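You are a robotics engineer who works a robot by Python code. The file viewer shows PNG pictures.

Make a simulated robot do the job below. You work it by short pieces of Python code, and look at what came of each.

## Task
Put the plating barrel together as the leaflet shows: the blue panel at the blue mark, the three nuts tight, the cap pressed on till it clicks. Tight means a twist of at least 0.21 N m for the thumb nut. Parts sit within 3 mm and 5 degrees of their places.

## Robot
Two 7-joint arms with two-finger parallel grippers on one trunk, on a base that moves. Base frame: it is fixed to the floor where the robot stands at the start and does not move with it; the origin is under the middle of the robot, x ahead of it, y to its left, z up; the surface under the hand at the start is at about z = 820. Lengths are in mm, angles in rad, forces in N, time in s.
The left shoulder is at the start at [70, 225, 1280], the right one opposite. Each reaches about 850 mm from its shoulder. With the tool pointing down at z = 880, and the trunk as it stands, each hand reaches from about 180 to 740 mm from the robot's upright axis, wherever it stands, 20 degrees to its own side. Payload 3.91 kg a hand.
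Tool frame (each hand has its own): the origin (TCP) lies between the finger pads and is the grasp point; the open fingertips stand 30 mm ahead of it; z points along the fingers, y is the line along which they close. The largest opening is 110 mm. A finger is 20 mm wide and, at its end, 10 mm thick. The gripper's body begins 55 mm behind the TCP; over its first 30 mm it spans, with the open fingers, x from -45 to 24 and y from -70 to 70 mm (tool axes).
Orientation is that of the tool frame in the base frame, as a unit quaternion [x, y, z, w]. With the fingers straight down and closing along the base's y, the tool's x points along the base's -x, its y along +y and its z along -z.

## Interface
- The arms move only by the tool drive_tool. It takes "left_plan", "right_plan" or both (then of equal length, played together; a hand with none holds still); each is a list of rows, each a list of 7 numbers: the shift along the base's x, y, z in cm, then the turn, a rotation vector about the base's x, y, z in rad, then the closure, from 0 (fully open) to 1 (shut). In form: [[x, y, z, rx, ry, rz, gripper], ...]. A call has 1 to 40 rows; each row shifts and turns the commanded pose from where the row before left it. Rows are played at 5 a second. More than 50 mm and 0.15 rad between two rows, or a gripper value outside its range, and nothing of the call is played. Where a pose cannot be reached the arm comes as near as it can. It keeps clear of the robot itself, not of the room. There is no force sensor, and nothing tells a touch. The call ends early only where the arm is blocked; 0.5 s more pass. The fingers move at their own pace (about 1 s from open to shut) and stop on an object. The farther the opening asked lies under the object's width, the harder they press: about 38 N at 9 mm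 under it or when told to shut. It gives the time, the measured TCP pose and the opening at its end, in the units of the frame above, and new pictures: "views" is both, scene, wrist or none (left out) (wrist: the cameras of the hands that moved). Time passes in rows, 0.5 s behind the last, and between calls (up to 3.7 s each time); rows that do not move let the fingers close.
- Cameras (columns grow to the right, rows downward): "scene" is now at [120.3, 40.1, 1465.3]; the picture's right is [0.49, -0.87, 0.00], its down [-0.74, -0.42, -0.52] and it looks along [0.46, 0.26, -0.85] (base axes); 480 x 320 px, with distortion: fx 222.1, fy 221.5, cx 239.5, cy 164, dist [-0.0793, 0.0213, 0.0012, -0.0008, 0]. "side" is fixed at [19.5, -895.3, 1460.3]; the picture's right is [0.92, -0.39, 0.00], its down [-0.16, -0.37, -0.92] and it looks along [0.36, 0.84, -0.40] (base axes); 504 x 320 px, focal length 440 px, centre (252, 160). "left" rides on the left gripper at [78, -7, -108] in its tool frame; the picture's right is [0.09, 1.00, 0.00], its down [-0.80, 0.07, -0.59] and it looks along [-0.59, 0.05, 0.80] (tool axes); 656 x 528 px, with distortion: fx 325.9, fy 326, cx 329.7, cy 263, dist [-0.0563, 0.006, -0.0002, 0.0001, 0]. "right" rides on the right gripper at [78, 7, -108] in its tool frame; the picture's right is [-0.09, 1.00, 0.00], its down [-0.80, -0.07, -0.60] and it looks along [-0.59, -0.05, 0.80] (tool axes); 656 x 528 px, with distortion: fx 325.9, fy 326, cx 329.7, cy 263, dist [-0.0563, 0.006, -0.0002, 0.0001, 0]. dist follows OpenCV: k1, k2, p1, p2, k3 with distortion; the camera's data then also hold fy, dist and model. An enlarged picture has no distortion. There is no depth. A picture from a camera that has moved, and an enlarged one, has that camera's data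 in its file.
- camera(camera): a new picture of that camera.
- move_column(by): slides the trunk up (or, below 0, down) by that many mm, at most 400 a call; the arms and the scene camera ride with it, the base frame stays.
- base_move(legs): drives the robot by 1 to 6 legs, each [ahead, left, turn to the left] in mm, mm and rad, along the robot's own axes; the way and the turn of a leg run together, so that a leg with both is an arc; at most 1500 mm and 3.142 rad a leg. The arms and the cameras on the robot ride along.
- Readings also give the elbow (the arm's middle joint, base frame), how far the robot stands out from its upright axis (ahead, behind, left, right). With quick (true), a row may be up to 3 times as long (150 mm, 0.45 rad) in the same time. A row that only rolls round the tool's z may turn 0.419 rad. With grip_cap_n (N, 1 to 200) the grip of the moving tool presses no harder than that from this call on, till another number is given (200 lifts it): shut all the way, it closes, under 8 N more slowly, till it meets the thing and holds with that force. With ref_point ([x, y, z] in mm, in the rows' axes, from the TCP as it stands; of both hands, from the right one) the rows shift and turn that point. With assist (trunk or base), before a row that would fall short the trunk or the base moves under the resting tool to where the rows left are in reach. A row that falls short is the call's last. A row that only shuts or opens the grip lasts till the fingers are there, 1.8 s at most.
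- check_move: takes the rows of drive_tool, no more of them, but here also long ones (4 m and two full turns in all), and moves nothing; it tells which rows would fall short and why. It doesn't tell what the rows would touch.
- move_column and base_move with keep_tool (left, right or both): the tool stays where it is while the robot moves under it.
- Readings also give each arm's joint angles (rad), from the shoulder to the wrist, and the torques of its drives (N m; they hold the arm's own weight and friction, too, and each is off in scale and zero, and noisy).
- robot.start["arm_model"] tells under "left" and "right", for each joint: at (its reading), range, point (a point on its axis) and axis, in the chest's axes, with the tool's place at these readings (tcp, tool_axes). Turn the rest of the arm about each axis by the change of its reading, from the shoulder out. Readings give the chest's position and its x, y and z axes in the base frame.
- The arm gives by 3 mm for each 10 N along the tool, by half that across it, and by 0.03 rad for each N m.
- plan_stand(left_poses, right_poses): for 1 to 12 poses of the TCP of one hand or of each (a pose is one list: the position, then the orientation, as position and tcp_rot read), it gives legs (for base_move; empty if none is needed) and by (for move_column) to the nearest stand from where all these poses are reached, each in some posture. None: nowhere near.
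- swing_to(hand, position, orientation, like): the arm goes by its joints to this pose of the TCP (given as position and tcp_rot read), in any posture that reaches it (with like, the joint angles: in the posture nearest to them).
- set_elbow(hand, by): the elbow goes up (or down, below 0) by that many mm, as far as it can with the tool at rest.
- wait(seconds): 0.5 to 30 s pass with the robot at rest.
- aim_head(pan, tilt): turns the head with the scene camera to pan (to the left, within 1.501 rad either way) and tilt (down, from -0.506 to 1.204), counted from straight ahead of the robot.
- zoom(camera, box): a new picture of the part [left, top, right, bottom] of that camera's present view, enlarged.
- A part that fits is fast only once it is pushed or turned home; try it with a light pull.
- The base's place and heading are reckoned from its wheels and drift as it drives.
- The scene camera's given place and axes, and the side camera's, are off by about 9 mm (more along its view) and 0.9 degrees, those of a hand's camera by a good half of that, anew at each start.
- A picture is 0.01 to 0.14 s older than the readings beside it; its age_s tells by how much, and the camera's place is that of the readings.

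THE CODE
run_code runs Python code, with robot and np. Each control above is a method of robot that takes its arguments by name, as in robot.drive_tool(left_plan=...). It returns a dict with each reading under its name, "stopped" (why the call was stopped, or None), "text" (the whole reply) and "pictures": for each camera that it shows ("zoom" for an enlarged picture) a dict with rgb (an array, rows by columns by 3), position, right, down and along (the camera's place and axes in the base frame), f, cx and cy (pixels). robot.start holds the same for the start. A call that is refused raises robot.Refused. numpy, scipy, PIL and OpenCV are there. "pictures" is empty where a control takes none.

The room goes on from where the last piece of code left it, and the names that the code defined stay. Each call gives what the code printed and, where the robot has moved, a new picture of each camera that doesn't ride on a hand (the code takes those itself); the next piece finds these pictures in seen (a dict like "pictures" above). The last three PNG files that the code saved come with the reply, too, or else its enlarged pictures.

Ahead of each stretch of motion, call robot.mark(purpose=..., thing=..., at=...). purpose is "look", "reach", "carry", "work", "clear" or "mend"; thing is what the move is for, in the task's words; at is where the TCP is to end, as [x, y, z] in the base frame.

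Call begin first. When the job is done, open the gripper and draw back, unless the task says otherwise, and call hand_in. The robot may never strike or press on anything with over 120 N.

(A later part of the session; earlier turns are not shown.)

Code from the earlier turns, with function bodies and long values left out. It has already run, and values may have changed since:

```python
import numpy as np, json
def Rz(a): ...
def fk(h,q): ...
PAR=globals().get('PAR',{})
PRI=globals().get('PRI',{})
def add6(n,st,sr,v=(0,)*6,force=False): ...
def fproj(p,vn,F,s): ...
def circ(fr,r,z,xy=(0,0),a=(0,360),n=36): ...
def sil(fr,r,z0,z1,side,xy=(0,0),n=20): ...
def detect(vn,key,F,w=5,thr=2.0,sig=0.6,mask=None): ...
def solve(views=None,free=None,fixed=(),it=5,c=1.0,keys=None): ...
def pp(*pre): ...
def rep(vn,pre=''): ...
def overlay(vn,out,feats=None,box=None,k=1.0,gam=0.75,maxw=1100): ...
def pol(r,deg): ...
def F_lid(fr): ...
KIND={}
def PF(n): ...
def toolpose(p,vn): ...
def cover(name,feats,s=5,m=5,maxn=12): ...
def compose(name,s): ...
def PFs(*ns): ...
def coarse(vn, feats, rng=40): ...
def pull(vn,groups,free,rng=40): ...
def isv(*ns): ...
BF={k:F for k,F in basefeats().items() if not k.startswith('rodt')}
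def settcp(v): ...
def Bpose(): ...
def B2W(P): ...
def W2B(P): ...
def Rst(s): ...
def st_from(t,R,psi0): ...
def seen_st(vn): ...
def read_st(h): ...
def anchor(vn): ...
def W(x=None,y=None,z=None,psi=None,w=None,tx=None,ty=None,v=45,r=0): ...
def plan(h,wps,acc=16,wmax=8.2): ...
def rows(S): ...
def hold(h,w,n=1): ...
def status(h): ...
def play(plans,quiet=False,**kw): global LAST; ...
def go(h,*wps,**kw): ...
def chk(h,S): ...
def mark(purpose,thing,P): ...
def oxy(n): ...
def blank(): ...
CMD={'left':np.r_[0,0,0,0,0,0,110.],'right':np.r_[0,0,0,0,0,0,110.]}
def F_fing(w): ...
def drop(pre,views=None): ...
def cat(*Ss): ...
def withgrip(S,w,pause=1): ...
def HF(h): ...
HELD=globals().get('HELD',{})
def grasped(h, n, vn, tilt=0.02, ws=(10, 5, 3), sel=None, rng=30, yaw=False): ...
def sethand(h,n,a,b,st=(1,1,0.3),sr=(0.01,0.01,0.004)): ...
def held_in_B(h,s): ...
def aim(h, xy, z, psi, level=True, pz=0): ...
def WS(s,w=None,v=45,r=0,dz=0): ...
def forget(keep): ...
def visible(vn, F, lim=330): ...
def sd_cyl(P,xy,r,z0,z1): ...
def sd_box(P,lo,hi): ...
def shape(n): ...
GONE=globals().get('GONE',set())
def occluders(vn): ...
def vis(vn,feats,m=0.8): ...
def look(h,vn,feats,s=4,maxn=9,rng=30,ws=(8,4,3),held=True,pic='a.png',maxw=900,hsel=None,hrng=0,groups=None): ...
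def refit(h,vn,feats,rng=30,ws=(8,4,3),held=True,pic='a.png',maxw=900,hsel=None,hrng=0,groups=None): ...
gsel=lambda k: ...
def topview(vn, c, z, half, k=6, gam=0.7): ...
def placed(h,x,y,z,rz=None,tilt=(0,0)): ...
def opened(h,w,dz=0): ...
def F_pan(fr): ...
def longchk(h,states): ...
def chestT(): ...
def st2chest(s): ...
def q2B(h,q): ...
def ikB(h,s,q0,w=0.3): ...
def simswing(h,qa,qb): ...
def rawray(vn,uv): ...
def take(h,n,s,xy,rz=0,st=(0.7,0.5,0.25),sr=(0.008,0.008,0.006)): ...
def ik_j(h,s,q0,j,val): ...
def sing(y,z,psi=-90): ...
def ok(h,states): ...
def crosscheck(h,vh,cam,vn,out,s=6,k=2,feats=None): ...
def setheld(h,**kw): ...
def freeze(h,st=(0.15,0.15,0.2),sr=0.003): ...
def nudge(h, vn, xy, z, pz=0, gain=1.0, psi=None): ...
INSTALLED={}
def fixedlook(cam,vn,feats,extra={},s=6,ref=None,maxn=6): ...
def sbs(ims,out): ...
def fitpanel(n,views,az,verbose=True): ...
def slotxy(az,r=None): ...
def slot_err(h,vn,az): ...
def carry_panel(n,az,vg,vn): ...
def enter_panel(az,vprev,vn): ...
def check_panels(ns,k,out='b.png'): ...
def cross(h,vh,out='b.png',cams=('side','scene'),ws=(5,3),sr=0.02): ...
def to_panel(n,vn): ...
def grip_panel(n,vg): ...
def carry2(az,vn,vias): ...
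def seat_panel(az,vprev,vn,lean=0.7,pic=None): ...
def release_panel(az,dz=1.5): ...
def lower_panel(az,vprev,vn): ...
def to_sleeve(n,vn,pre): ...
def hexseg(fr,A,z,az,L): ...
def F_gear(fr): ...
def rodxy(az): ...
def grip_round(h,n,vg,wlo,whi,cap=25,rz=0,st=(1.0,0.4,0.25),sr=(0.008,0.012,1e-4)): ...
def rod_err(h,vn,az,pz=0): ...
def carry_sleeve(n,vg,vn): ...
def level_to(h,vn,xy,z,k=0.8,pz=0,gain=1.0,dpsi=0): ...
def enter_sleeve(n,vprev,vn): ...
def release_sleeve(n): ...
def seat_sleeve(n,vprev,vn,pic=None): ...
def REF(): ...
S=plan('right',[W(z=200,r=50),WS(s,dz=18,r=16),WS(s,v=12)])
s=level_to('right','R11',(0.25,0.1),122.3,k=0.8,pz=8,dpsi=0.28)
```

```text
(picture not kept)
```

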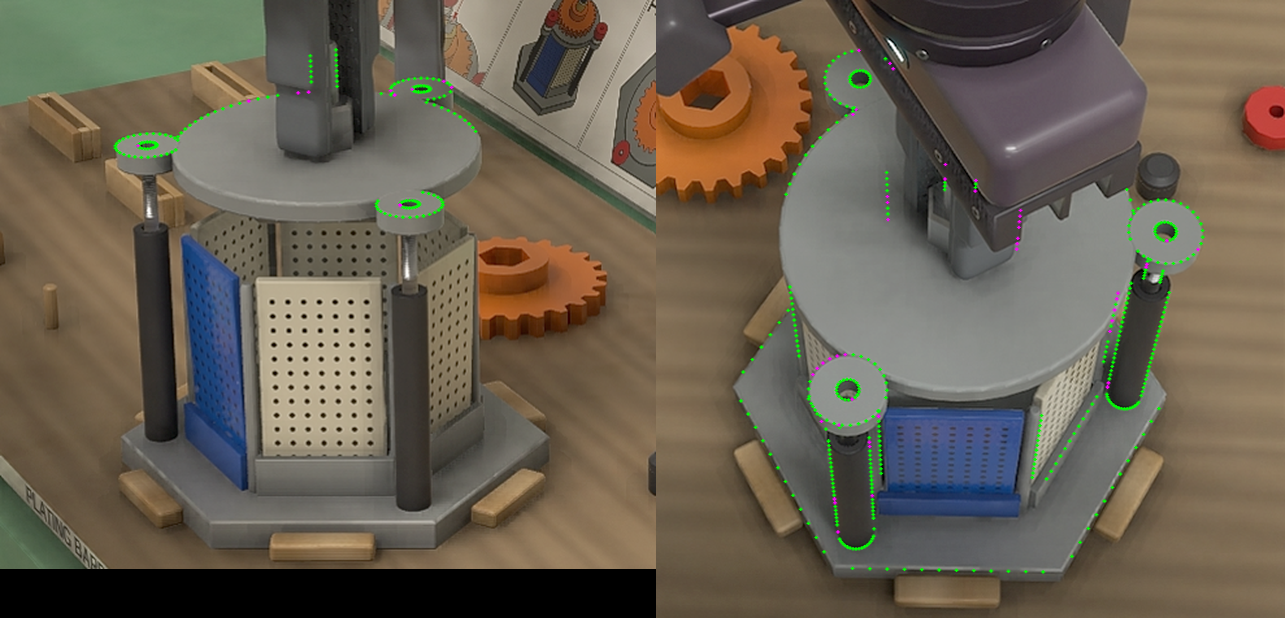

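```python
s=level_to('right','R12',(0.25,-0.15),120.8,k=0.0,pz=8,dpsi=-0.15)
go('right',WS(s,v=3),WS(s,dz=-6.5,v=4))
look('right','R13',REF(),s=4,maxn=8,pic='a.png')
```

```text
right t 160.0 read [ -0.82   0.47 162.11 -59.75   0.27  -0.15] read-cmd [-0.93  0.3  -1.35  0.25  0.12 -0.17] w 19.4 
   q [1.861, 0.204, -1.958, 1.763, -1.192, 0.209, -2.119] tq [14.71, 1.66, 6.65, -0.55, 0.0, 0.05, -0.01] stopped None
hlid x=0.48(0.03) y=-0.07(0.03) z=-49.16(0.06) rx=-0.01d(0.04) ry=-0.27d(0.11) rz=60.08d(0.02)
R13 held_o:6/-0.1/0.3 held_sl:8/-0.1/0.1 held_sr:8/0.0/0.1 held_eo30:23/-0.1/0.6 held_eh30:20/-0.3/0.3 held_eo150:23/0.1/0.3 held_eh150:20/-0.6/0.6
part foot [ -0.04  -0.49 114.27] tilt [-0.14 -0.13] yaw 0.2
n 246 med 0.24 inl 0.93 sig [0.08 0.05 0.11]
seen [ -0.22  -0.12 163.43 -59.88   0.1   -0.01] seen-cmd [-0.33 -0.29 -0.03  0.12 -0.06 -0.03]
at 160 s; pictures: scene, side, a.png
```

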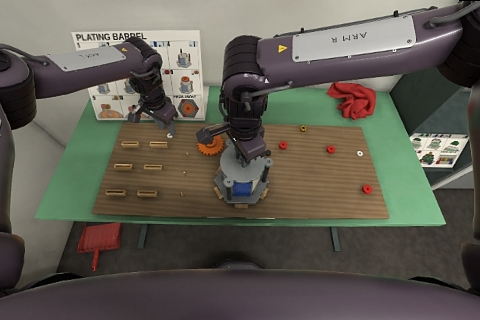

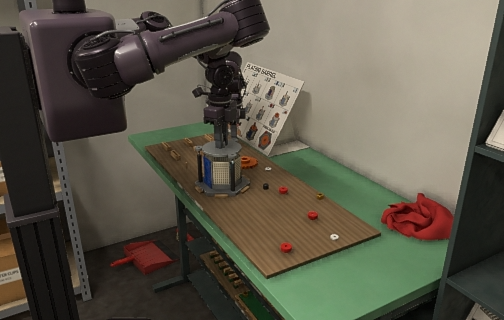

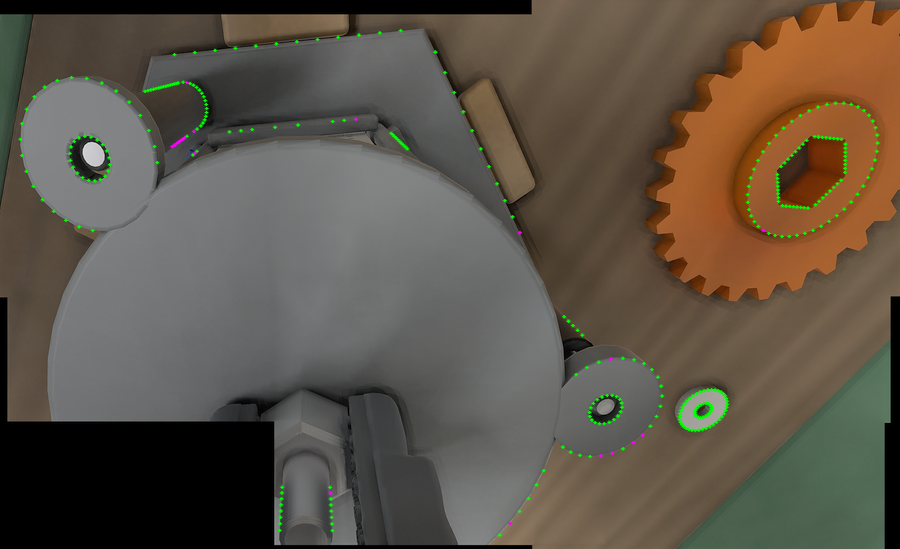

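```python
s=level_to('right','R13',(0.0,-0.3),93.5,k=0.0,pz=8)
go('right',WS(s,v=6))
look('right','R14',REF(),s=4,maxn=8,pic='a.png'); cross('right','R14',sr=0.004)
```

```text
right t 161.1 read [  0.59   0.6  143.41 -59.91   0.24   0.01] read-cmd [ 0.76  0.55  0.75 -0.03  0.14  0.02] w 19.4 
   q [1.824, 0.188, -1.984, 1.737, -1.168, 0.182, -2.128] tq [13.03, 0.8, 5.23, -0.68, 0.23, -0.05, -0.05] stopped None
hlid x=0.42(0.03) y=-0.07(0.03) z=-49.21(0.06) rx=-0.07d(0.04) ry=-0.09d(0.11) rz=60.10d(0.02)
R14 held_o:6/-0.0/0.1 held_sr:8/-0.1/0.3 held_eo30:20/-0.2/0.4 held_eh30:15/0.1/0.3 held_eo150:23/0.0/0.3 held_eh150:15/-0.7/0.7
part foot [ 0.46  0.18 95.06] tilt [-0.03  0.15] yaw 0.17
n 253 med 0.28 inl 0.94 sig [0.02 0.02 0.08]
seen [  0.42   0.5  144.26 -59.93   0.09   0.13] seen-cmd [ 0.59  0.45  1.6  -0.05 -0.01  0.14]
x x=0.46(0.06) y=0.18(0.05) z=95.06(0.06) rx=-0.03d(0.06) ry=0.15d(0.06) rz=0.17d(0.05)
x x=0.01(0.06) y=-0.01(0.06) z=94.70(0.07) rx=0.08d(0.07) ry=-0.03d(0.06) rz=0.11d(0.05)
Dp x_o:29/-0.3/0.4 x_sl:8/-0.4/0.4 x_sr:7/-0.0/0.1 x_eo30:20/0.5/0.6 x_eh30:17/0.1/0.3 x_eo150:27/-0.3/0.4 x_eh150:17/-0.2/0.3 x_eo270:23/-0.5/0.6 x_eh270:17/0.5/0.6
Sp x_o:17/-0.2/0.2 x_sr:4/1.7/1.7 x_eo30:19/0.1/0.6 x_eh30:17/0.2/0.3 x_eo150:26/-0.1/0.8 x_eh150:17/-0.0/0.6 x_eo270:25/-0.2/0.7 x_eh270:17/-0.1/0.5
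at 161 s; pictures: scene, side, a.png, b.png
```

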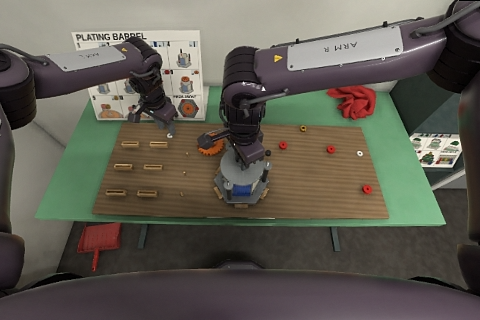

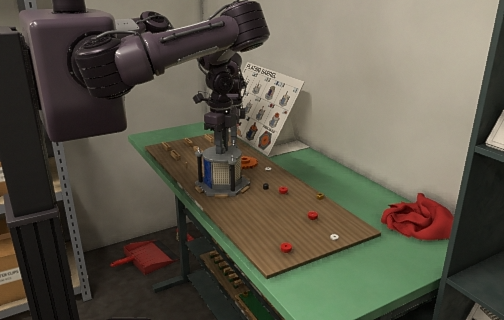

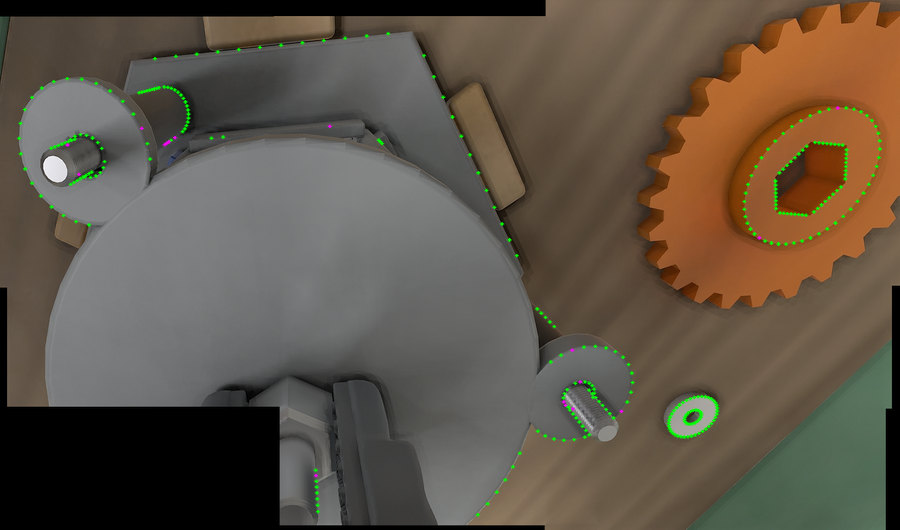

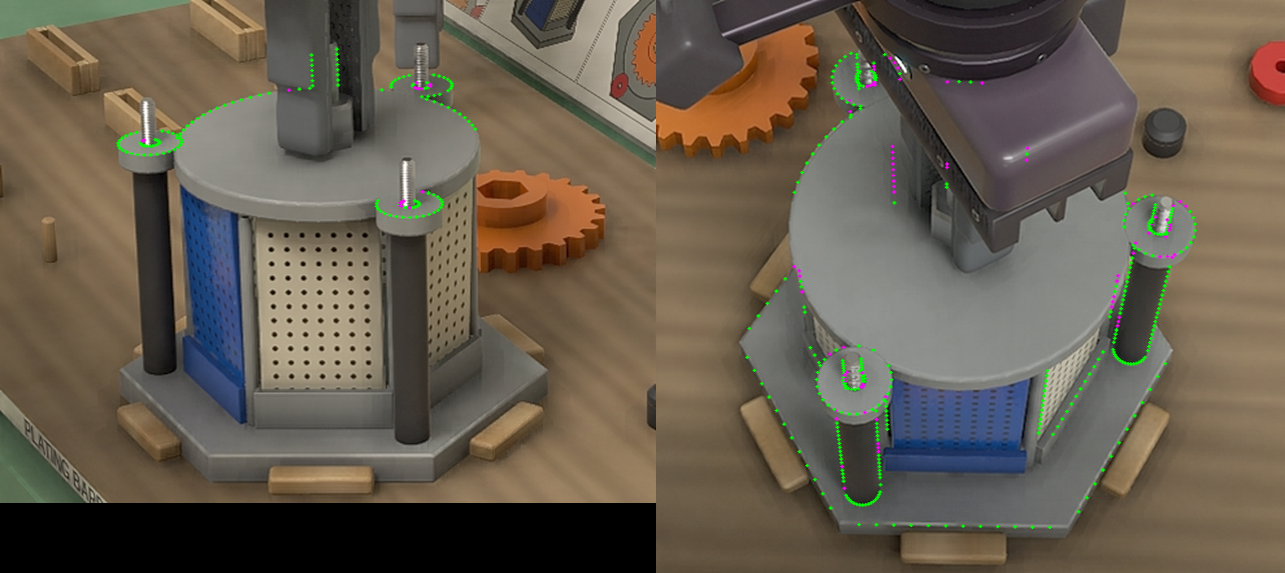

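```python
def F_tip(az): return {f'tip{az}':circ('B','rodt_r','rodtH',lambda p,az=az:pol(p['rodR'],az),n=20)}
TIP={}; [TIP.update(F_tip(a)) for a in(30,150,270)]
PAR['rodtH']=129; PRI['rodtH']=(129,2); PAR['rodt_r']=2.0
for k in('tip150','tip30'): print(k,coarse('R14',{k:TIP[k]},14))
for w in(8,4,2.5):
    for k in('tip150','tip30'): detect('R14',k,TIP[k],w)
    solve(['R14'],lambda n:n in('rodtH','rodt_r'),keys=lambda k:k[1].startswith('tip'),c=max(0.7,w/3))
pp('rodtH','rodt_r'); rep('R14','tip')
c1=fproj(PAR,'R14',TIP['tip150'],TIP['tip150']['s']).mean(0); c2=fproj(PAR,'R14',TIP['tip30'],TIP['tip30']['s']).mean(0)
i1=overlay('R14','b.png',box=(c1[0]-90,c1[1]-90,c1[0]+110,c1[1]+70),k=2.5); i2=overlay('R14','b.png',box=(c2[0]-120,c2[1]-100,c2[0]+80,c2[1]+60),k=2.5); sbs([i1,i2],'b.png')
look('left','L47',PFs('wC'),s=4,maxn=2,maxw=500)
```

```text
tip150 [ 0. -2.]
tip30 [1. 2.]
rodtH =129.22(0.05)
rodt_r =1.97(0.02)
R14 tip150:20/-0.1/1.6 tip30:20/-0.1/0.3
n 60 med 0.18 inl 1.0 sig [0.24 0.13 0.47]
seen [174.04 257.4   62.33 -30.15   0.14  -0.32] seen-cmd [ 0.53  1.27  0.33 -0.15  0.14 -0.32]
at 161 s; pictures: b.png, a.png
```

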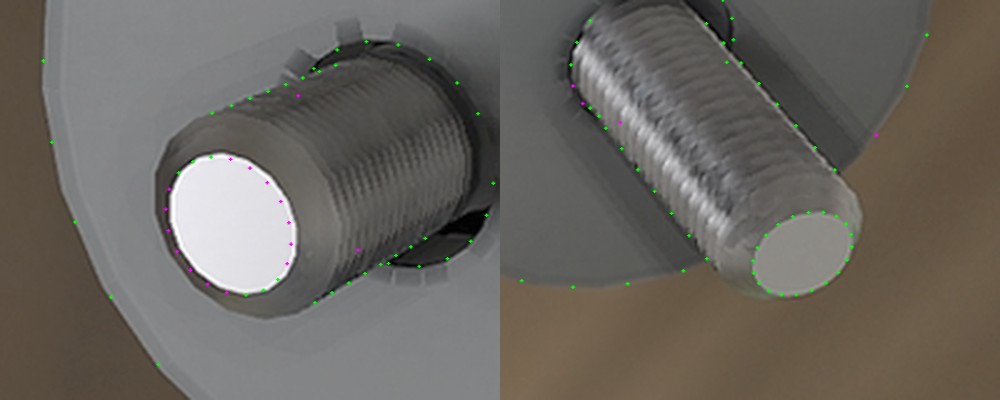

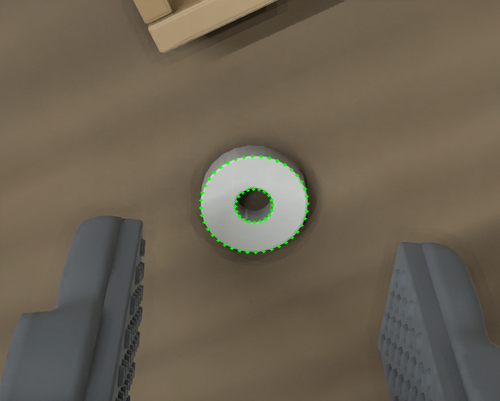

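```python
def checked(h,S):
    t=robot.check_move(**{h+'_plan':rows(S)[:40]})['text']; assert t.startswith('every'),t
    return S
def delay(S,n): return np.vstack([S[:1]]*n+[S]) if n>0 else S
mark('clear','lid',[0,0,200])
play({'right':opened('right',38,dz=1.5)},quiet=True)
placed('right',0.2,0.1,94.85,rz=np.radians(0.14))
anchor('L47'); CMD['left'][2]+=0.3
SR=checked('right',plan('right',[W(z=165,v=20),W(z=205,r=18),W(*oxy('wB'),170,-112,40,0,0,r=60),W(z=62,v=25)]))
SL=checked('left',plan('left',[W(*oxy('wC'),45,-30,34,0,0,v=10),W(z=30.9,v=6)]))
mark('reach','washers',[*oxy('wC'),31])
play({'right':SR,'left':delay(SL,len(SR)-len(SL))}); forget(['L0','R0','S0','D0'])
look('left','L48',PFs('wC'),s=4,maxn=2,maxw=500); look('right','R15',PFs('wB','nutB'),s=4,maxn=4,maxw=600,pic='b.png')
```

```text
seen [174.04 257.4   62.33 -30.15   0.14  -0.32] seen-cmd [ 0.53  1.27  0.33 -0.15  0.14 -0.32] seen-read [ 0.65 -0.51 -0.79  0.03 -0.1  -0.03]
right t 166.8 read [ 112.24 -410.67   60.16 -112.05    0.37   -0.4 ] read-cmd [ 0.6  -0.41 -1.84 -0.05  0.37 -0.4 ] w 39.6 
   q [1.672, 0.867, -2.21, 1.223, -1.044, 0.244, -2.347] tq [15.93, -0.91, 5.32, -0.66, -0.13, 0.04, 0.03] stopped None
left t 166.8 read [174.53 255.75  30.92 -29.59  -0.16  -0.03] read-cmd [ 1.02 -0.38  0.02  0.41 -0.16 -0.03] w 34.7 
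   q [1.536, 0.417, -2.166, 0.96, -1.028, 0.305, 1.689] tq [21.37, 0.26, 4.33, -1.26, 0.11, -0.17, -0.07] stopped None
n 60 med 0.25 inl 1.0 sig [0.22 0.08 0.36]
seen [173.73 255.12  30.86 -29.61  -0.09  -0.1 ] seen-cmd [ 0.22 -1.01 -0.04  0.39 -0.09 -0.1 ]
n 60 med 0.34 inl 0.98 sig [0.13 0.2  0.44]
seen [ 112.08 -411.96   60.15 -112.11    0.28   -0.37] seen-cmd [ 0.44 -1.7  -1.85 -0.11  0.28 -0.37]
at 167 s; pictures: scene, side, a.png, b.png
```

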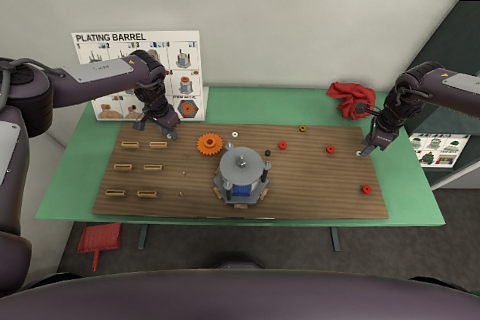

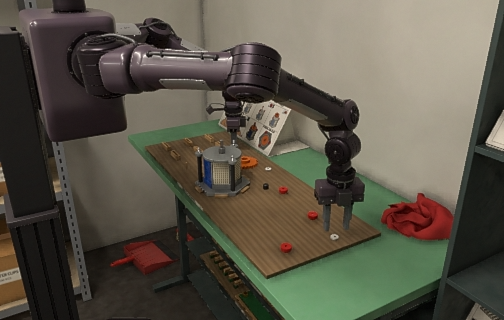

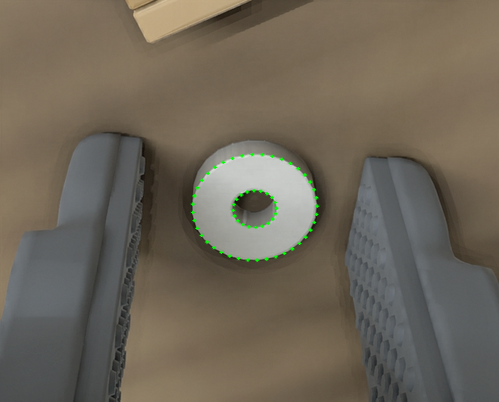

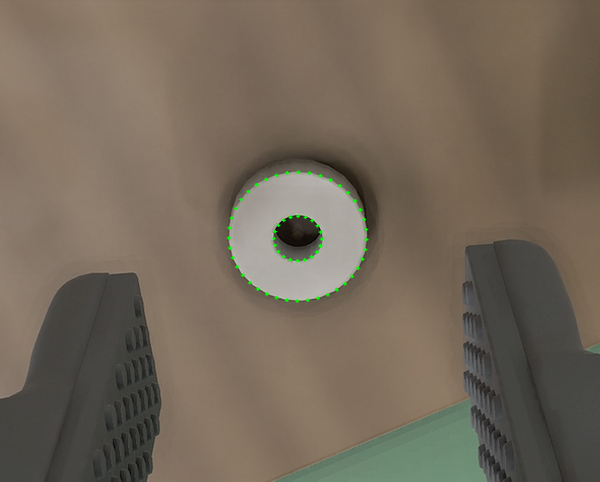

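```python
add6('olid',(0.3,0.3,0.2),(0.002,0.002,0.003),(0.35,0.12,94.9,0,0,np.radians(0.15)),force=True)
_l=F_lid
def F_lid(fr):
    F={'o':circ(fr,'lid_r','lidH',a=(100,260),n=40),'sl':sil(fr,'stub_r',38,55,1,n=10),'sr':sil(fr,'stub_r',38,55,-1,n=10)}
    for az in(30,150,270):
        xy=lambda p,az=az:pol(p['earR'],az); F[f'eo{az}']=circ(fr,'ear_r','earH',xy,n=48); F[f'eh{az}']=circ(fr,'ear_h','earH',xy,n=20)
    return F
KIND['lid']=F_lid
_shape=shape
def shape(n):
    if n=='lid': return [lambda P:sd_cyl(P,(0,0),59.5,8,15.5),lambda P:sd_cyl(P,(0,0),11,16,35),lambda P:sd_cyl(P,(0,0),5,35,58)]+[lambda P,a=a:sd_cyl(P,pol(69.6,a),12.4,8,15.9) for a in(30,150,270)]
    return _shape(n)
def REF():
    F={k:f for k,f in BF.items() if k.startswith(('wo','pl')) and k!='wo180'}
    F.update(PFs(*[k for k in ['gear','wA','wB','wC','cap','nutA','nutB','nutC','collar','lid'] if k not in HELD.values() and k not in GONE]))
    for n in('s1','s2','s3'): F.update({k:f for k,f in PF(n).items() if k.endswith(('_sl','_sr','_b'))})
    for az in(30,150,270):
        xy=lambda p,az=az:pol(p['rodR'],az)
        for sd in(-1,1): F[f'rod{az}{sd}']=sil('B','rod_r',112,127,sd,xy,n=10)
    F.update(TIP); return F
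PAR['rodtH']=129.2
grip_round('left','wC','L48',17,21,cap=20,st=(1.0,0.4,0.3),sr=(0.004,0.006,1e-4))
s=aim('left',rodxy(150),135,-30,level=False); anchor('R15')
SL=checked('left',plan('left',[W(z=70,v=20),W(z=185,r=50),WS(s,dz=18,r=16),WS(s,v=10)]))
SR=checked('right',plan('right',[W(*oxy('wB'),45,-112,34,0,0,v=10),W(z=30.9,v=6)]))
mark('carry','washer onto the near tie rod',[*rodxy(150),142])
play({'left':SL,'right':delay(SR,len(SL)-len(SR))})
look('left','L49',REF(),s=4,maxn=9,maxw=1000,hrng=12); rod_err('left','L49',150)
look('right','R16',PFs('wB','nutB'),s=4,maxn=4,pic=None)
```

```text
seen [173.73 255.12  30.86 -29.61  -0.09  -0.1 ] seen-cmd [ 0.22 -1.01 -0.04  0.39 -0.09 -0.1 ] seen-read [-0.8  -0.63 -0.06 -0.02  0.07 -0.07]
w 18.8
hwC x=-0.76(0.00) y=0.02(0.00) z=-30.86(0.00) rx=0.03d(0.00) ry=0.13d(0.00) rz=29.61d(0.00)
seen [ 112.08 -411.96   60.15 -112.11    0.28   -0.37] seen-cmd [ 0.44 -1.7  -1.85 -0.11  0.28 -0.37] seen-read [-0.16 -1.29  0.1  -0.07 -0.1   0.03]
left t 171.6 read [-59.22  34.62 164.14 -30.06  -0.05   0.29] read-cmd [ 0.38  0.23 -1.72 -0.06 -0.05  0.29] w 18.8 
   q [1.878, 0.332, -1.939, 2.033, -1.204, 0.143, 2.717] tq [15.46, 0.76, 6.57, -0.32, 0.1, -0.01, -0.06] stopped None
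right t 171.6 read [ 112.23 -408.87   32.36 -112.05   -0.12   -0.02] read-cmd [ 0.59  1.39  1.46 -0.05 -0.12 -0.02] w 34.0 
   q [1.604, 0.831, -2.211, 1.176, -0.995, 0.241, -2.34] tq [16.31, 0.35, 5.04, -0.56, -0.02, 0.04, 0.0] stopped None
hwC x=-0.96(0.17) y=-0.05(0.05) z=-30.78(0.26) rx=0.08d(0.22) ry=0.01d(0.28) rz=29.61d(0.01)
L49 held_o:25/0.0/0.5 held_h:20/-0.5/0.6
part foot [-60.99  34.77 134.34] tilt [-0.06  0.39] yaw -0.52
n 318 med 0.3 inl 0.83 sig [0.04 0.03 0.06]
seen [-59.91  34.4  165.11 -30.13  -0.13   0.42] seen-cmd [-0.3   0.01 -0.75 -0.13 -0.13  0.42]
rod err [-0.74 -0.02] foot z 134.34 tilt [0.39 0.06]
n 60 med 0.31 inl 0.97 sig [0.09 0.18 0.34]
seen [ 112.05 -409.2    31.79 -112.08   -0.1     0.02] seen-cmd [ 0.41  1.07  0.89 -0.08 -0.1   0.02]
at 172 s; pictures: scene, side, a.png, z.png
```

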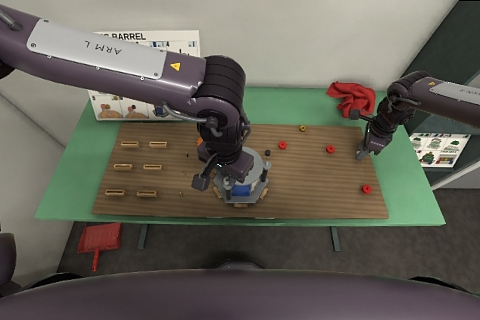

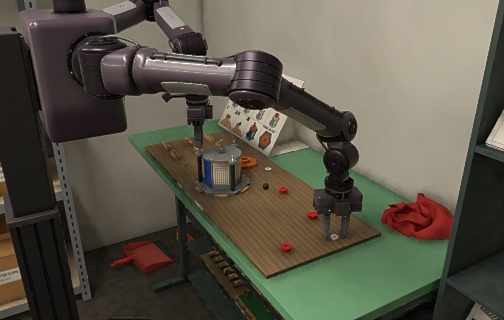

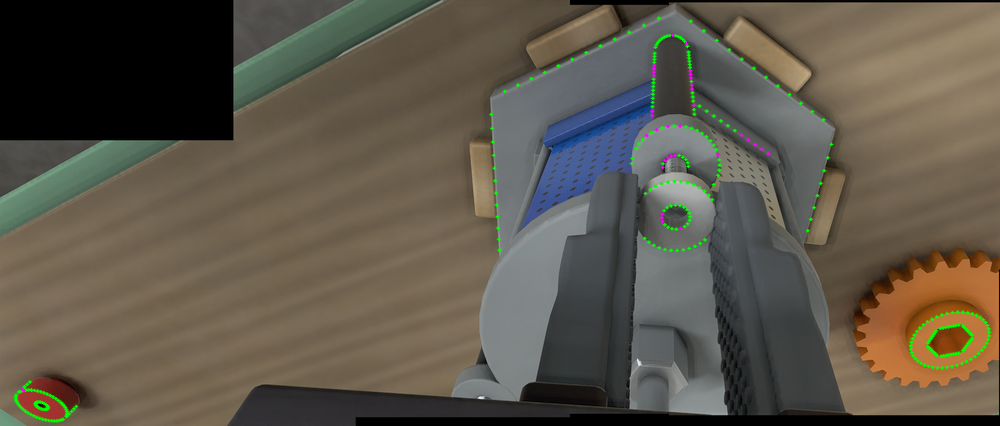

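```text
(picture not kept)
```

```python
rep('L49','rod'); rep('L49','lid')
s=level_to('left','L49',rodxy(150),131,k=0.6); anchor('R16')
SL=plan('left',[WS(s,v=4),WS(s,dz=-7.5,v=4)]); SR=plan('right',[W(z=30.8,v=1)])
mark('work','washer onto the near tie rod',[*rodxy(150),142])
play({'left':SL,'right':SR},quiet=True)
look('left','L50',REF(),s=4,maxn=6,maxw=700); rod_err('left','L50',150)
look('right','R17',PFs('wB'),s=4,maxn=2,pic=None)
```

```text
L49 
L49 lid_eo150:26/-0.7/0.9 lid_eh150:11/0.1/0.1
seen [ 112.05 -409.2    31.79 -112.08   -0.1     0.02] seen-cmd [ 0.41  1.07  0.89 -0.08 -0.1   0.02] seen-read [-0.18 -0.32 -0.57 -0.03  0.01  0.04]
hwC x=-0.97(0.17) y=-0.08(0.05) z=-30.70(0.26) rx=0.10d(0.22) ry=-0.15d(0.28) rz=29.61d(0.01)
L50 held_o:25/-0.2/0.5 held_h:20/-0.7/0.7
part foot [-60.01  34.55 124.39] tilt [-0.07 -0.23] yaw -0.5
n 300 med 0.24 inl 0.84 sig [0.03 0.02 0.05]
seen [-59.15  34.17 155.09 -30.1   -0.07  -0.05] seen-cmd [ 0.14 -0.23  0.82  0.02  0.02 -0.23]
rod err [ 0.24 -0.24] foot z 124.39 tilt [-0.23  0.07]
n 60 med 0.31 inl 0.97 sig [0.09 0.18 0.34]
seen [ 111.4  -409.16   30.96 -112.08   -0.14   -0.05] seen-cmd [-0.65  0.04  0.16  0.   -0.04 -0.07]
at 173 s; pictures: scene, side, a.png, z.png
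```

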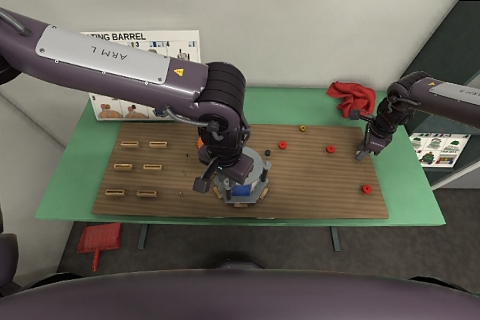

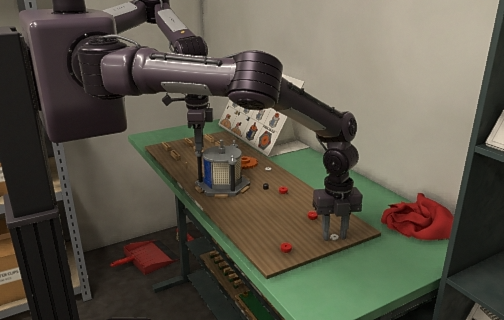

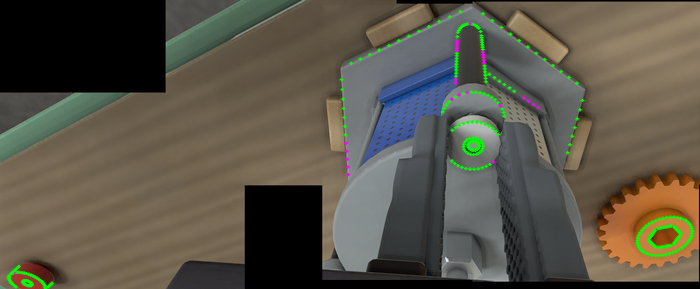

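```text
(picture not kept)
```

```python
EAR=110.8
def seat_washer(h,az,vprev,vn):
    s=level_to(h,vprev,rodxy(az),EAR-0.9,k=0,gain=0.5); go(h,WS(s,v=6),quiet=True)
    look(h,vn,REF(),s=3,maxn=4,pic=None); rod_err(h,vn,az); zf=held_in_B(h,seen_st(vn))[0][2]; assert zf<EAR+1.0
    n=HELD[h]; mark('clear','washer',[*rodxy(az),190]); play({h:opened(h,32,dz=0.8)},quiet=True); placed(h,*rodxy(az),EAR); INSTALLED[n]=az
seat_washer('left',150,'L50','L51')
mark('reach','washer',CMD['right'][:3])
grip_round('right','wB','R17',17,21,cap=20,st=(1.0,0.4,0.3),sr=(0.004,0.006,1e-4))
s=aim('right',rodxy(270),135,-112,level=False)
SL=checked('left',plan('left',[W(z=160,v=20),W(z=205,r=20),W(*oxy('wA'),200,-150,40,0,0,r=60),W(z=62,v=25)]))
SR=checked('right',plan('right',[W(z=70,v=20),W(z=185,r=50),WS(s,dz=18,r=16),WS(s,v=10)]))
SR=delay(SR,len(SL)-len(SR)+2)
n=max(len(SL),len(SR)); SLx=np.vstack([SL]+[SL[-1:]]*(n-len(SL)))
print(np.c_[SLx[:,:4],SR[:,:3],np.linalg.norm(SLx[:,:2]-SR[:,:2],axis=1)].round(0))
```

```text
hwC x=-1.01(0.17) y=-0.14(0.05) z=-30.81(0.27) rx=0.05d(0.22) ry=-0.04d(0.31) rz=29.61d(0.01)
L51 held_o:20/-0.2/0.4 held_h:16/-0.4/0.5
part foot [-59.94  34.22 111.14] tilt [-0.06 -0.11] yaw -0.56
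n 245 med 0.2 inl 0.85 sig [0.05 0.04 0.08]
seen [-59.02  33.87 141.95 -30.17  -0.07  -0.05] seen-cmd [ 0.25 -0.42  1.35 -0.07 -0.   -0.  ]
rod err [ 0.31 -0.57] foot z 111.14 tilt [-0.11  0.06]
seen [ 111.4  -409.16   30.96 -112.08   -0.14   -0.05] seen-cmd [-0.65  0.04  0.16  0.   -0.04 -0.07] seen-read [ 0.45 -0.53 -1.5   0.13 -0.12 -0.09]
w 18.7
hwB x=0.87(0.00) y=-0.05(0.00) z=-30.96(0.00) rx=-0.10d(0.00) ry=0.11d(0.00) rz=112.08d(0.00)
[[ -59.   34.  141.  -30.  111. -409.   31.  475.]
 [ -59.   34.  150.  -30.  111. -409.   31.  475.]
 [ -59.   34.  171.  -30.  111. -409.   31.  475.]
 [ -57.   34.  201.  -31.  111. -409.   31.  474.]
 [ -44.   34.  205.  -38.  111. -409.   31.  469.]
 [ -28.   33.  204.  -46.  111. -409.   31.  463.]
 [ -11.   32.  204.  -54.  111. -409.   31.  458.]
 [   5.   32.  204.  -62.  111. -409.   31.  453.]
 [  22.   31.  203.  -70.  111. -409.   31.  449.]
 [  38.   30.  203.  -78.  111. -409.   31.  445.]
 [  55.   29.  203.  -87.  111. -409.   31.  442.]
 [  72.   29.  202.  -95.  111. -409.   39.  440.]
 [  88.   28.  202. -103.  111. -409.   59.  438.]
 [ 105.   27.  202. -111.  111. -409.   80.  437.]
 [ 121.   27.  201. -119.  111. -409.  115.  436.]
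 [ 138.   26.  201. -128.  110. -405.  159.  432.]
 [ 154.   25.  201. -136.  101. -378.  183.  407.]
 [ 171.   25.  197. -144.   87. -336.  185.  370.]
 [ 181.   24.  171. -149.   74. -293.  185.  335.]
 [ 183.   24.  143. -150.   60. -251.  185.  301.]
 [ 183.   24.  118. -150.   46. -208.  184.  270.]
 [ 183.   24.   93. -150.   32. -165.  184.  242.]
 [ 183.   24.   70. -150.   18. -123.  184.  221.]
 [ 183.   24.   62. -150.    6.  -87.  184.  209.]
 [ 183.   24.   62. -150.    1.  -70.  174.  205.]
 [ 183.   24.   62. -150.    0.  -69.  166.  205.]]
at 176 s; pictures: scene, side, z.png
```

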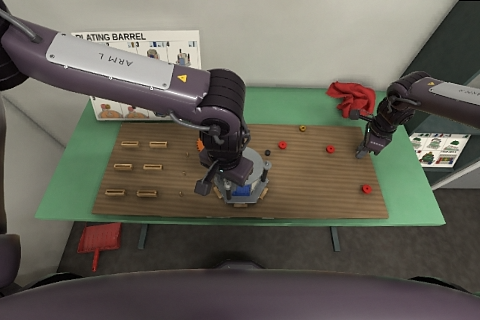

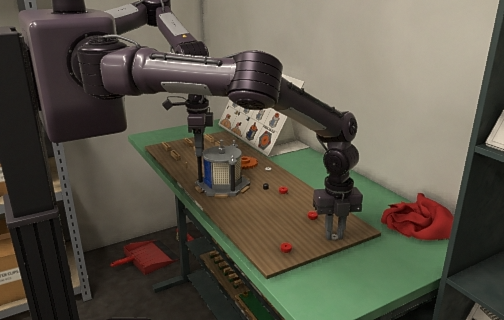

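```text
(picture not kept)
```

```python
print(robot.check_move(left_plan=rows(SLx),right_plan=rows(SR))['text'])
def links(h,s,q0):
    q,e,m=ikB(h,s[:4],q0); t,R,J,el=fk(h,q); c,Rc=chestT(); f=lambda p:W2B(c+Rc@p)
    tB,RB,_=q2B(h,q); return q,f(el),tB-RB[:,2]*190,tB+RB@[80,0,-110]
ql,el,wl,cl=links('left',SL[-1],np.array([1.5,0.1,-2.1,0.9,-1.05,0.3,0.2])); qr,er,wr,cr=links('right',SR[-1],np.array([1.8,0.3,-2,1.8,-1.2,0.2,-1.4]))
print(ql,el,wl,cl,qr,er,wr,cr)
L=el+(wl-el)*np.linspace(0,1,50)[:,None]; print(np.linalg.norm(L-cr,axis=1).min(),np.linalg.norm(L-wr,axis=1).min()); blank()
```

```text
every row is in reach
[ 1.5  -0.19 -2.22  0.54 -1.14  0.49 -0.18] [-68.28 149.31 413.99] [183.17  24.   252.  ] [252.45  64.   172.  ] [ 1.98  0.35 -2.1   1.89 -1.1   0.24 -1.26] [ -87.85 -316.51  549.82] [  0.38 -68.78 355.96] [ 30.35   5.39 275.96]
95.31956582561762 167.11517875742138
at 176 s; pictures: scene, side, z.png
```

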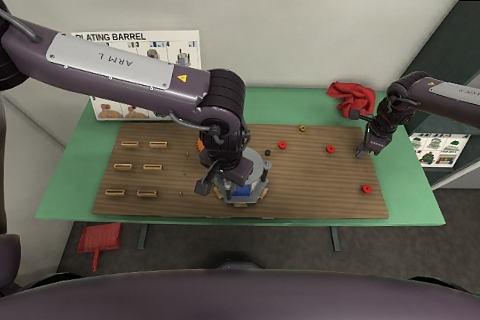

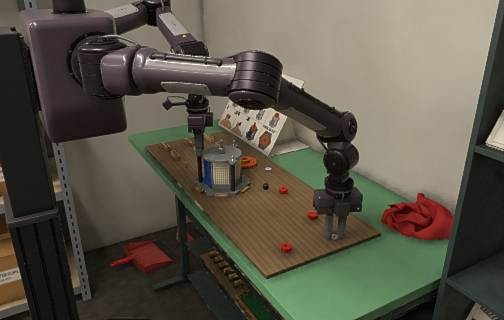

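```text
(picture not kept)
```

```python
mark('reach','washer',[*oxy('wA'),31])
play({'left':SL}); forget(['L0','R0','S0','D0'])
look('left','L52',PFs('wA','cap','nutA','gear'),s=4,maxn=4,maxw=600)
anchor('L52')
go('left',W(*oxy('wA'),45,-150,34,0,0,v=10),W(z=30.7,v=6))
look('left','L53',PFs('wA','cap','nutA','gear'),s=4,maxn=4,pic=None)
```

```text
left t 181.5 read [ 183.4    24.16   62.08 -150.16   -0.13    0.02] read-cmd [ 0.23  0.16  0.08 -0.16 -0.13  0.02] w 39.6 
   q [1.536, -0.166, -2.262, 0.639, -1.082, 0.504, -0.105] tq [22.22, -0.24, 2.66, -2.64, 0.02, 0.13, -0.01] stopped None
n 156 med 0.21 inl 1.0 sig [0.08 0.11 0.1 ]
seen [ 183.51   23.69   62.1  -150.13   -0.16   -0.03] seen-cmd [ 0.35 -0.31  0.1  -0.13 -0.16 -0.03]
seen [ 183.51   23.69   62.1  -150.13   -0.16   -0.03] seen-cmd [ 0.35 -0.31  0.1  -0.13 -0.16 -0.03] seen-read [ 0.12 -0.47  0.02  0.03 -0.03 -0.05]
left t 182.9 read [ 184.07   23.16   31.48 -150.16    0.12   -0.05] read-cmd [ 0.9  -0.84  0.78 -0.16  0.12 -0.05] w 34.0 
   q [1.443, -0.234, -2.344, 0.492, -1.038, 0.56, -0.12] tq [20.62, 0.11, 2.17, -2.64, 0.04, -0.08, -0.02] stopped None
n 155 med 0.28 inl 0.99 sig [0.06 0.06 0.09]
seen [ 184.24   23.46   31.36 -150.2     0.06    0.05] seen-cmd [ 1.07 -0.54  0.66 -0.2   0.06  0.05]
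at 183 s; pictures: scene, side, a.png, z.png
```

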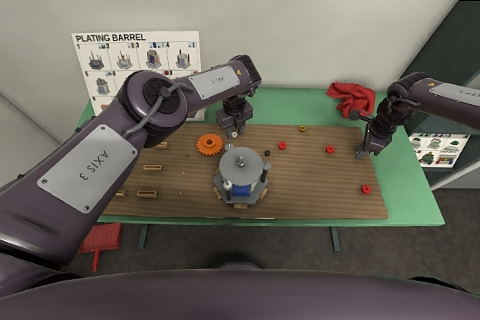

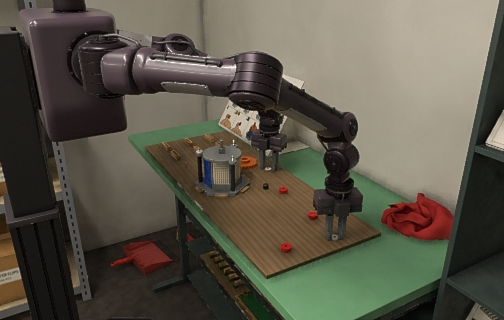

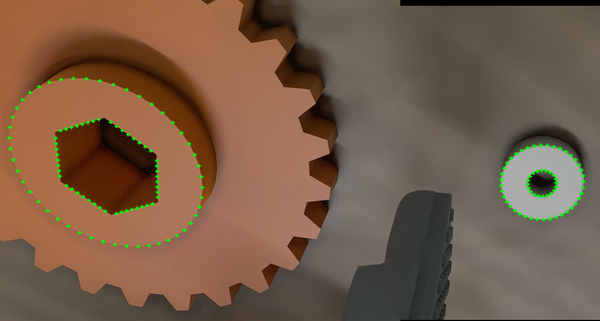

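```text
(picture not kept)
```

```python
grip_round('left','wA','L53',17,21,cap=20,st=(1.0,0.4,0.3),sr=(0.004,0.006,1e-4))
s=aim('left',rodxy(30),135,-150,level=False)
mark('carry','washer onto the far tie rod',[*rodxy(30),142])
play({'left':checked('left',plan('left',[W(z=70,v=20),W(z=188,r=45),WS(s,dz=20,r=16),WS(s,v=10)]))})
look('left','L54',REF(),s=4,maxn=9,maxw=900,hrng=12); rod_err('left','L54',30); rep('L54','lid')
```

```text
seen [ 184.24   23.46   31.36 -150.2     0.06    0.05] seen-cmd [ 1.07 -0.54  0.66 -0.2   0.06  0.05] seen-read [ 0.17  0.3  -0.12 -0.04 -0.06  0.1 ]
w 18.2
hwA x=0.66(0.00) y=0.04(0.00) z=-31.36(0.00) rx=0.08d(0.00) ry=0.01d(0.00) rz=150.20d(0.00)
left t 187.4 read [  59.98   36.6   164.76 -149.94    0.05    0.29] read-cmd [-0.82  1.44 -1.6   0.06  0.05  0.29] w 18.9 
   q [1.84, 0.25, -1.977, 1.58, -1.23, 0.255, 0.272] tq [18.74, 0.64, 6.49, -0.98, 0.15, -0.02, -0.05] stopped None
hwA x=0.67(0.18) y=0.07(0.05) z=-31.45(0.27) rx=0.07d(0.22) ry=0.26d(0.30) rz=150.20d(0.01)
L54 held_o:24/0.5/0.5 held_h:19/-1.1/1.1
part foot [ 58.44  36.34 134.29] tilt [ 0.17 -0.07] yaw 0.19
n 424 med 0.54 inl 0.74 sig [0.05 0.03 0.06]
seen [  59.1    36.68  165.74 -150.02    0.1     0.19] seen-cmd [-1.7   1.53 -0.62 -0.02  0.1   0.19]
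rod err [-1.81  1.55] foot z 134.29 tilt [-0.07 -0.17]
L54 lid_eo30:26/0.1/0.3 lid_eh30:15/0.1/0.7
at 187 s; pictures: scene, side, a.png
```

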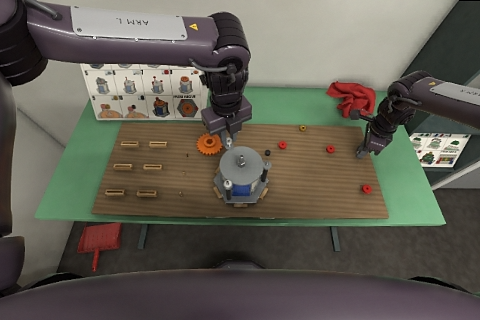

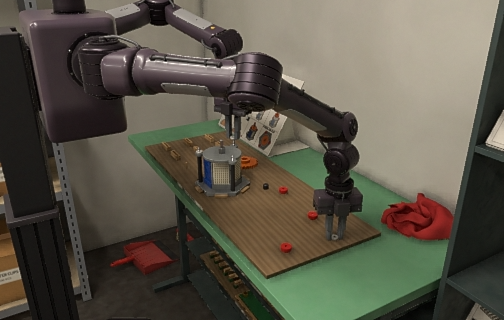

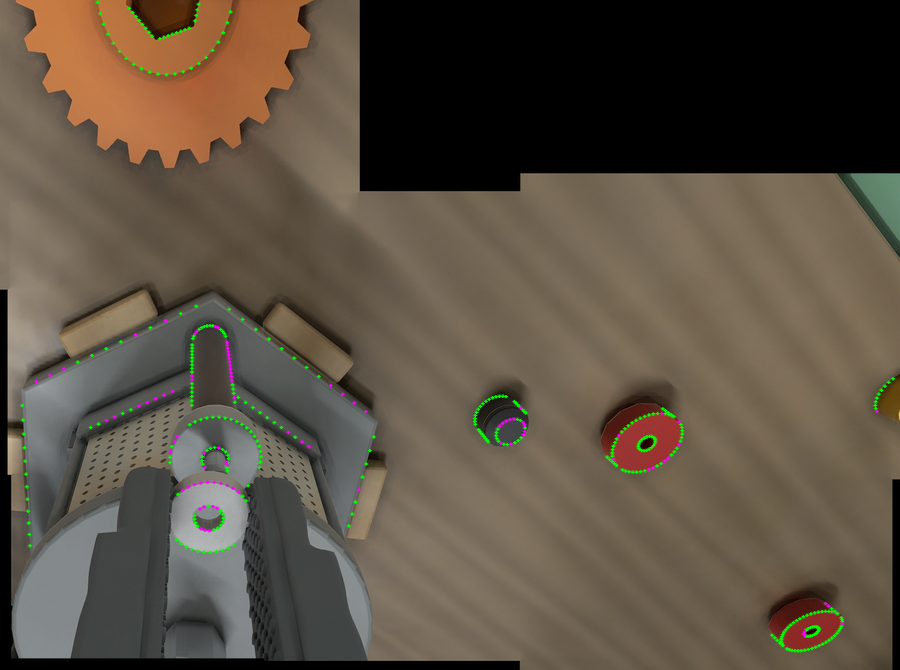

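```python
s=level_to('left','L54',rodxy(30),131,k=0.5); mark('work','washer onto the far tie rod',[*rodxy(30),142])
go('left',WS(s,v=4),WS(s,dz=-7,v=4),quiet=True)
look('left','L55',REF(),s=4,maxn=6,maxw=700); rod_err('left','L55',30); rep('L55','tip')
```

```text
hwA x=0.63(0.18) y=0.03(0.05) z=-31.40(0.26) rx=0.09d(0.22) ry=0.16d(0.30) rz=150.20d(0.01)
L55 held_o:25/0.4/0.4 held_h:20/-0.8/0.8
part foot [ 60.39  34.36 124.02] tilt [0.19 0.02] yaw 0.11
n 372 med 0.56 inl 0.74 sig [0.05 0.03 0.07]
seen [  61.03   34.6   155.42 -150.09    0.19    0.21] seen-cmd [ 0.1  -0.57 -0.03 -0.07  0.17 -0.02]
rod err [ 0.14 -0.43] foot z 124.02 tilt [ 0.02 -0.19]
L55 tip30:20/-0.1/1.0
at 189 s; pictures: scene, side, a.png
```

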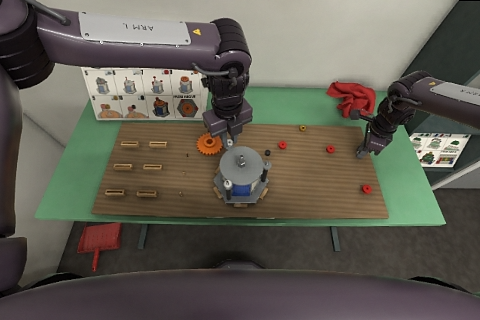

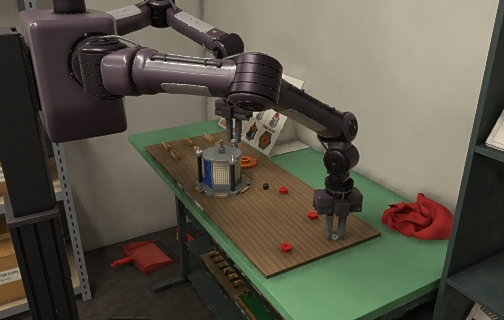

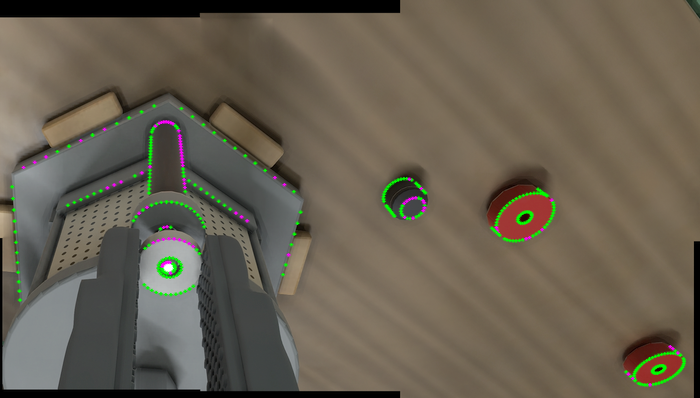

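```python
seat_washer('left',30,'L55','L56')
s=aim('right',rodxy(270),135,-112,level=False)
SL=checked('left',plan('left',[W(z=160,v=20),W(z=200,r=22),W(105,300,190,-110,64,0,0)]))
SR=checked('right',plan('right',[W(z=70,v=20),W(z=185,r=50),WS(s,dz=18,r=16),WS(s,v=10)]))
print(len(SL),len(SR)); mark('carry','washer onto the right-hand tie rod',[*rodxy(270),142])
play({'left':SL,'right':SR}); forget(['L0','R0','S0','D0'])
look('right','R18',REF(),s=4,maxn=9,maxw=900,hrng=12); rod_err('right','R18',270); rep('R18','lid')
```

```text
hwA x=0.96(0.18) y=-0.00(0.06) z=-31.35(0.27) rx=0.09d(0.22) ry=0.07d(0.31) rz=150.20d(0.01)
L56 held_o:19/0.4/0.4 held_h:13/-0.7/0.7
part foot [ 60.88  34.83 110.39] tilt [0.16 0.17] yaw 0.2
n 414 med 0.48 inl 0.75 sig [0.05 0.03 0.06]
seen [  61.86   35.19  141.74 -150.      0.2     0.27] seen-cmd [0.9  0.38 0.43 0.09 0.02 0.06]
rod err [0.63 0.04] foot z 110.39 tilt [ 0.17 -0.16]
Traceback (most recent call last):
  File "code101", line 5, in <module>
    SR=checked('right',plan('right',[W(z=70,v=20),W(z=185,r=50),WS(s,dz=18,r=16),WS(s,v=10)]))
  File "code93", line 3, in checked
    t=robot.check_move(**{h+'_plan':rows(S)[:40]})['text']; assert t.startswith('every'),t
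                                                                   ~~~~~~~~~~~~^^^^^^^^^
AssertionError: right hand would fall short: row 13, 14, 15 (row 13: the arm would meet the other arm; short by 14.0 mm and 0.0 rad; the last pose is in reach with the trunk moved by 50.0 mm; with assist the robot looks for a place from which the rows are in reach)
at 191 s; pictures: scene, side, z.png
```

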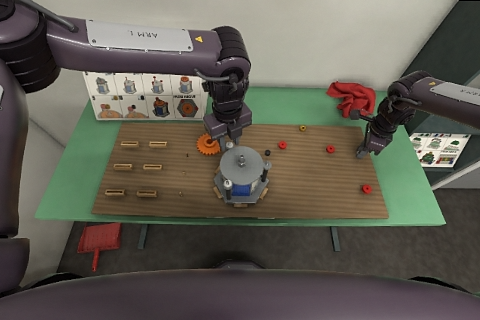

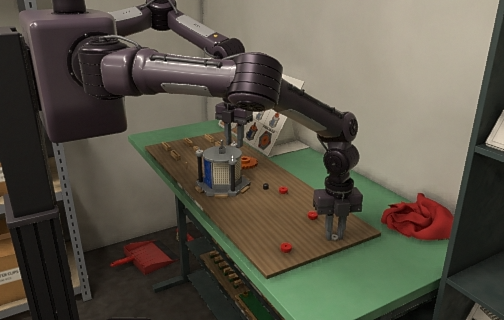

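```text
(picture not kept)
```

```python
def both(SL,SR):
    n=max(len(SL),len(SR)); f=lambda S:np.vstack([S]+[S[-1:]]*(n-len(S))); SL,SR=f(SL),f(SR)
    t=robot.check_move(left_plan=rows(SL),right_plan=rows(SR))['text']; assert t.startswith('every'),t
    return {'left':SL,'right':SR}
SR=plan('right',[W(z=70,v=20),W(z=185,r=50),WS(s,dz=18,r=16),WS(s,v=10)])
print(len(SL),len(SR)); mark('carry','washer onto the right-hand tie rod',[*rodxy(270),142])
play(both(SL,SR)); forget(['L0','R0','S0','D0'])
look('right','R18',REF(),s=4,maxn=9,maxw=900,hrng=12); rod_err('right','R18',270); rep('R18','lid')
```

```text
13 16
left t 195.2 read [ 105.3   299.96  189.15 -109.76   -0.05   -0.12] read-cmd [ 0.3  -0.04 -0.85  0.24 -0.05 -0.12] w 64.3 
   q [1.958, 0.794, -2.143, 1.532, -1.286, 0.272, 0.353] tq [17.82, -2.84, 6.85, -0.8, 0.03, -0.03, -0.08] stopped None
right t 195.2 read [   0.45  -68.52  165.53 -112.05    0.08    0.1 ] read-cmd [ 0.07  0.26 -0.43 -0.05  0.08  0.1 ] w 18.5 
   q [1.873, 0.415, -1.981, 1.885, -1.213, 0.175, -1.306] tq [14.64, 0.9, 6.17, -0.1, -0.07, 0.08, 0.01] stopped None
hwB x=0.99(0.16) y=-0.07(0.05) z=-30.92(0.25) rx=-0.13d(0.22) ry=0.09d(0.27) rz=112.08d(0.01)
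R18 held_o:24/0.1/0.2 held_h:19/-0.7/0.8
part foot [ -0.22 -69.05 134.04] tilt [0.31 0.16] yaw -0.11
n 346 med 0.56 inl 0.75 sig [0.05 0.03 0.05]
seen [   0.25  -68.25  164.96 -112.19    0.17    0.07] seen-cmd [-0.12  0.53 -1.   -0.19  0.17  0.07]
rod err [-0.22  0.53] foot z 134.04 tilt [ 0.16 -0.31]
R18 lid_o:16/-1.1/1.2 lid_eo150:11/-0.4/0.4 lid_eo270:6/1.9/1.9 lid_eh270:8/1.4/1.8
at 195 s; pictures: scene, side, a.png
```

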